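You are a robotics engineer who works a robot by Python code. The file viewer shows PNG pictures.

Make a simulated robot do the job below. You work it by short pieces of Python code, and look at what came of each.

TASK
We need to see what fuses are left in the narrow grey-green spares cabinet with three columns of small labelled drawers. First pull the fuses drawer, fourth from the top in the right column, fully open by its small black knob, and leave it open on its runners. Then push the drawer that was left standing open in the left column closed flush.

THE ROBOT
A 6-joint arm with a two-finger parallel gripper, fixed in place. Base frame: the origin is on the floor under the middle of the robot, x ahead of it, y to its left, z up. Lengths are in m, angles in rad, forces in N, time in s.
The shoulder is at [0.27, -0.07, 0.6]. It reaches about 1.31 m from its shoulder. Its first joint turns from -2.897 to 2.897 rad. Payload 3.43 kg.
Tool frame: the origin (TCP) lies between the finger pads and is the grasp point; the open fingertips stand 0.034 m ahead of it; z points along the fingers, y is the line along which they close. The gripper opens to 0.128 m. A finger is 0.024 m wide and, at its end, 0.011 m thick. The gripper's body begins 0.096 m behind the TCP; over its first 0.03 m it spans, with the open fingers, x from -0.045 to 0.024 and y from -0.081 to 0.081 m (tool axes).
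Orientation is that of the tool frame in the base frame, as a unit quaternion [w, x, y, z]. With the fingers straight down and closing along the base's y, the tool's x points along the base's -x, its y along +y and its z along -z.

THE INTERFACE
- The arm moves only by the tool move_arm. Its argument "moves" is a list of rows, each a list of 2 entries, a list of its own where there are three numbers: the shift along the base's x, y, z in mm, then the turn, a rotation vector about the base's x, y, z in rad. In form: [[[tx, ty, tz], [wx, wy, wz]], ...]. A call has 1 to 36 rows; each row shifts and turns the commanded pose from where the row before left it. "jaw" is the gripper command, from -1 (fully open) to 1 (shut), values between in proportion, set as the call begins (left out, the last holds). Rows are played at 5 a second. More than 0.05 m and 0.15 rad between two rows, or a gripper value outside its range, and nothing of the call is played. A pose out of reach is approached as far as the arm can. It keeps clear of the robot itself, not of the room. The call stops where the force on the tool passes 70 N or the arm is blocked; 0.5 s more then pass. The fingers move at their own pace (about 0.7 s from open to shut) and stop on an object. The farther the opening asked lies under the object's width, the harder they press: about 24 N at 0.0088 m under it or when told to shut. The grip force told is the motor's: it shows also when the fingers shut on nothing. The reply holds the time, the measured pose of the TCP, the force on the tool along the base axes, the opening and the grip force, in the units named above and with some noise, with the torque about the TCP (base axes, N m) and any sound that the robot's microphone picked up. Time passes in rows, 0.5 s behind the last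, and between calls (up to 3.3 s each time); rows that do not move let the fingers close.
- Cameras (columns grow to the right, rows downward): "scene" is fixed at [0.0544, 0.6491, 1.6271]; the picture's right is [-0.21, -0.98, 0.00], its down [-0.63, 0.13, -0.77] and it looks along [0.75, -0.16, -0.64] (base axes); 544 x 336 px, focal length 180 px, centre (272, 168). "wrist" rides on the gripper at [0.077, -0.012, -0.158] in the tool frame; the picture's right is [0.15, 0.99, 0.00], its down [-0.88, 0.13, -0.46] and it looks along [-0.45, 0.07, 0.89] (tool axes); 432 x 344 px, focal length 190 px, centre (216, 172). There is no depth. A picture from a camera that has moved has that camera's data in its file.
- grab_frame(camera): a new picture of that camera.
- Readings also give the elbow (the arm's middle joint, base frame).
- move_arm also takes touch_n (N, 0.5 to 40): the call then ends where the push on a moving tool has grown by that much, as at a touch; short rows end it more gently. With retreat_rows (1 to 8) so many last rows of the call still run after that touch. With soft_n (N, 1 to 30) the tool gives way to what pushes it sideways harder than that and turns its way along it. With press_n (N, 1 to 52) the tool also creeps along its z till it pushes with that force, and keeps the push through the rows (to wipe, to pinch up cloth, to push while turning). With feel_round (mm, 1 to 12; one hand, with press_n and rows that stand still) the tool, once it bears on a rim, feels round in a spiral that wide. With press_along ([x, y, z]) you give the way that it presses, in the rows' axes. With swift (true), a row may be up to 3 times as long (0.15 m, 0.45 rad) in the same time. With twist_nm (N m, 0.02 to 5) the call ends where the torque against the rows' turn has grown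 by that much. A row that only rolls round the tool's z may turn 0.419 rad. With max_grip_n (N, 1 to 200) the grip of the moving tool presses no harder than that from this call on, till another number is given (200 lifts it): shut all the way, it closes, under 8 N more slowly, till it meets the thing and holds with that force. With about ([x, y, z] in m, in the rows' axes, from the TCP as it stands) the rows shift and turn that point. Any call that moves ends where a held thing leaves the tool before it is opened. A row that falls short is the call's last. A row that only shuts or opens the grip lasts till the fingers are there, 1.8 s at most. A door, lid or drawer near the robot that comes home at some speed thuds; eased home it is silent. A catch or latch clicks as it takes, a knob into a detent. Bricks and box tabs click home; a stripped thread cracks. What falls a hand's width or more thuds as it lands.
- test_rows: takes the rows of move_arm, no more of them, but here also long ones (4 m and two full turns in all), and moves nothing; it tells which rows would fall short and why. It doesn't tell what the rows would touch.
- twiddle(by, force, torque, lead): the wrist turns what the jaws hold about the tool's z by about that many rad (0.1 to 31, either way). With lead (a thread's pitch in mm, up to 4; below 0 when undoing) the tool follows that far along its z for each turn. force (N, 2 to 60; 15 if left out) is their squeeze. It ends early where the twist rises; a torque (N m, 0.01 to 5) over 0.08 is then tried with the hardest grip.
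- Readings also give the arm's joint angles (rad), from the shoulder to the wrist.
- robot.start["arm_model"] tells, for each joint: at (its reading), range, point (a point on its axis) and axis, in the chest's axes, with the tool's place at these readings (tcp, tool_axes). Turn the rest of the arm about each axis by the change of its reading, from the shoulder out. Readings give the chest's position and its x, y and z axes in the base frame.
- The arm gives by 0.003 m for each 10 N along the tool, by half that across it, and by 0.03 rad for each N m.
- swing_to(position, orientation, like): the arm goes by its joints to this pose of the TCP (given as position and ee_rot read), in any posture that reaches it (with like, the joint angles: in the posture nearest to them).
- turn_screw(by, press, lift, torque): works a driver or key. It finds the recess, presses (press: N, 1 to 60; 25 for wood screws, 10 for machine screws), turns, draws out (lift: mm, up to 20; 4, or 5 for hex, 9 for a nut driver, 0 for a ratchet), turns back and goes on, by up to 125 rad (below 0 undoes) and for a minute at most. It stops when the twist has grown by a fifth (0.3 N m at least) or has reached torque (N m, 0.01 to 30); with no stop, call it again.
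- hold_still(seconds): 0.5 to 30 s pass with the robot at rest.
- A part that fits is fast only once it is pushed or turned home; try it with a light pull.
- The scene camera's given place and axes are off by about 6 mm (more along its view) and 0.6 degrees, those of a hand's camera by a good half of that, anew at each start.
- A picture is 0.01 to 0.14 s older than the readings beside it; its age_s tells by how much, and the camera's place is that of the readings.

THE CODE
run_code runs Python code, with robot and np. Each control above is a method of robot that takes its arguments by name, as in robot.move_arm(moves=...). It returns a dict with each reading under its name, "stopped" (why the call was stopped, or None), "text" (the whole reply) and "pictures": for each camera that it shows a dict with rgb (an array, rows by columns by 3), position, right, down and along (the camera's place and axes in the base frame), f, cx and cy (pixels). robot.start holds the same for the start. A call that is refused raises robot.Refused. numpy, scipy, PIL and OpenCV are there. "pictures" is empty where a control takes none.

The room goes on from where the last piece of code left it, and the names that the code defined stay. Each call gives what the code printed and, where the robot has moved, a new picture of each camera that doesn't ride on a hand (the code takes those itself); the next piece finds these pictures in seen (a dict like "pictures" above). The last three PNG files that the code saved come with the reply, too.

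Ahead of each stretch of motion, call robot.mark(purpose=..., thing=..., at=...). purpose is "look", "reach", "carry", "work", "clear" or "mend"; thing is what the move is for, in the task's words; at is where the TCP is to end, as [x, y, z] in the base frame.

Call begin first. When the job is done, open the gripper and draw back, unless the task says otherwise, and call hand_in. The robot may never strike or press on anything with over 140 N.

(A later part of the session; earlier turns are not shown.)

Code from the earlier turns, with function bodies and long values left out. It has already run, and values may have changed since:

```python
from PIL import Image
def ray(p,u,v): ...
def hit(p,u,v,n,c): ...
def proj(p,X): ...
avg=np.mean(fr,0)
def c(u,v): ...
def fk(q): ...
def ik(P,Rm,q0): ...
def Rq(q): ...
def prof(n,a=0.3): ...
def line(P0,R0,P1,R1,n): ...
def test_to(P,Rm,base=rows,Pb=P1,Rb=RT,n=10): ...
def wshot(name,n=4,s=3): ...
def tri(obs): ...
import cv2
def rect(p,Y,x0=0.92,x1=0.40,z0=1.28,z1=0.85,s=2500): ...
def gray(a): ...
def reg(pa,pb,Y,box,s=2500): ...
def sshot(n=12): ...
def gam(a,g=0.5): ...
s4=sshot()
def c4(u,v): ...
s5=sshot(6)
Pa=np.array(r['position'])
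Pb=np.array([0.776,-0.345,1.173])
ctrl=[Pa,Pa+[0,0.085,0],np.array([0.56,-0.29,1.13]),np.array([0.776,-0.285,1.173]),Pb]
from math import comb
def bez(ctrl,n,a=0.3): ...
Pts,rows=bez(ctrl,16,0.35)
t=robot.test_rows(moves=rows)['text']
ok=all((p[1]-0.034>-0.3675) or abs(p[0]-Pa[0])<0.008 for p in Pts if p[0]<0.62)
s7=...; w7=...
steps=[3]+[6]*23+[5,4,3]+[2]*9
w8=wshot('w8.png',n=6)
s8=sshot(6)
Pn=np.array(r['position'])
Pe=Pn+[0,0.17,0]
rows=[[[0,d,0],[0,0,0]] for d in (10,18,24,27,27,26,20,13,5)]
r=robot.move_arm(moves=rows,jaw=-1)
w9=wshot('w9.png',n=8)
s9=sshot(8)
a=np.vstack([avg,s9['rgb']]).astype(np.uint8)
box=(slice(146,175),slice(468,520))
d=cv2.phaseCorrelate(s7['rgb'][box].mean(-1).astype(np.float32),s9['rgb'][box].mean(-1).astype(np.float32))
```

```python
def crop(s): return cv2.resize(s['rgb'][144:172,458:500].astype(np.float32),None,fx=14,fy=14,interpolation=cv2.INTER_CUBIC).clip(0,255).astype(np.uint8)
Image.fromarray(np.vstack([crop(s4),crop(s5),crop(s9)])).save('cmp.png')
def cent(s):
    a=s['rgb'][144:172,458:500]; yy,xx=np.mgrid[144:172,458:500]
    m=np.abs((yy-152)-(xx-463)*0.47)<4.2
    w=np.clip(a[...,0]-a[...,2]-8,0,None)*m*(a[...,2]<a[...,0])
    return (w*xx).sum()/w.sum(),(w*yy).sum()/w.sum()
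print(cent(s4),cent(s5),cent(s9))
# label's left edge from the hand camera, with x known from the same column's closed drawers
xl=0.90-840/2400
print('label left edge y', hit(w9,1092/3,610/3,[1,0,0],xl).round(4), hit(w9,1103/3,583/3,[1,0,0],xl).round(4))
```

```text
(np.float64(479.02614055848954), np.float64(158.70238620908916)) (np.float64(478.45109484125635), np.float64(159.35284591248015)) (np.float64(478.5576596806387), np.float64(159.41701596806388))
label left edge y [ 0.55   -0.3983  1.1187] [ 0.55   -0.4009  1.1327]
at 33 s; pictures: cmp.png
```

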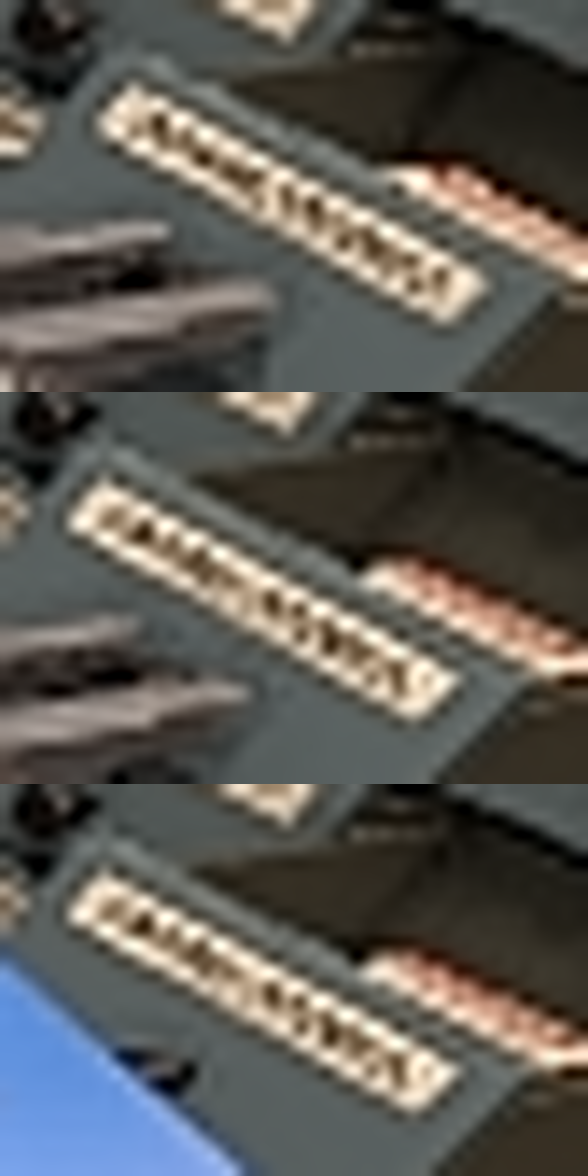

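Request:
hand_in()

```text
Handed in.
```

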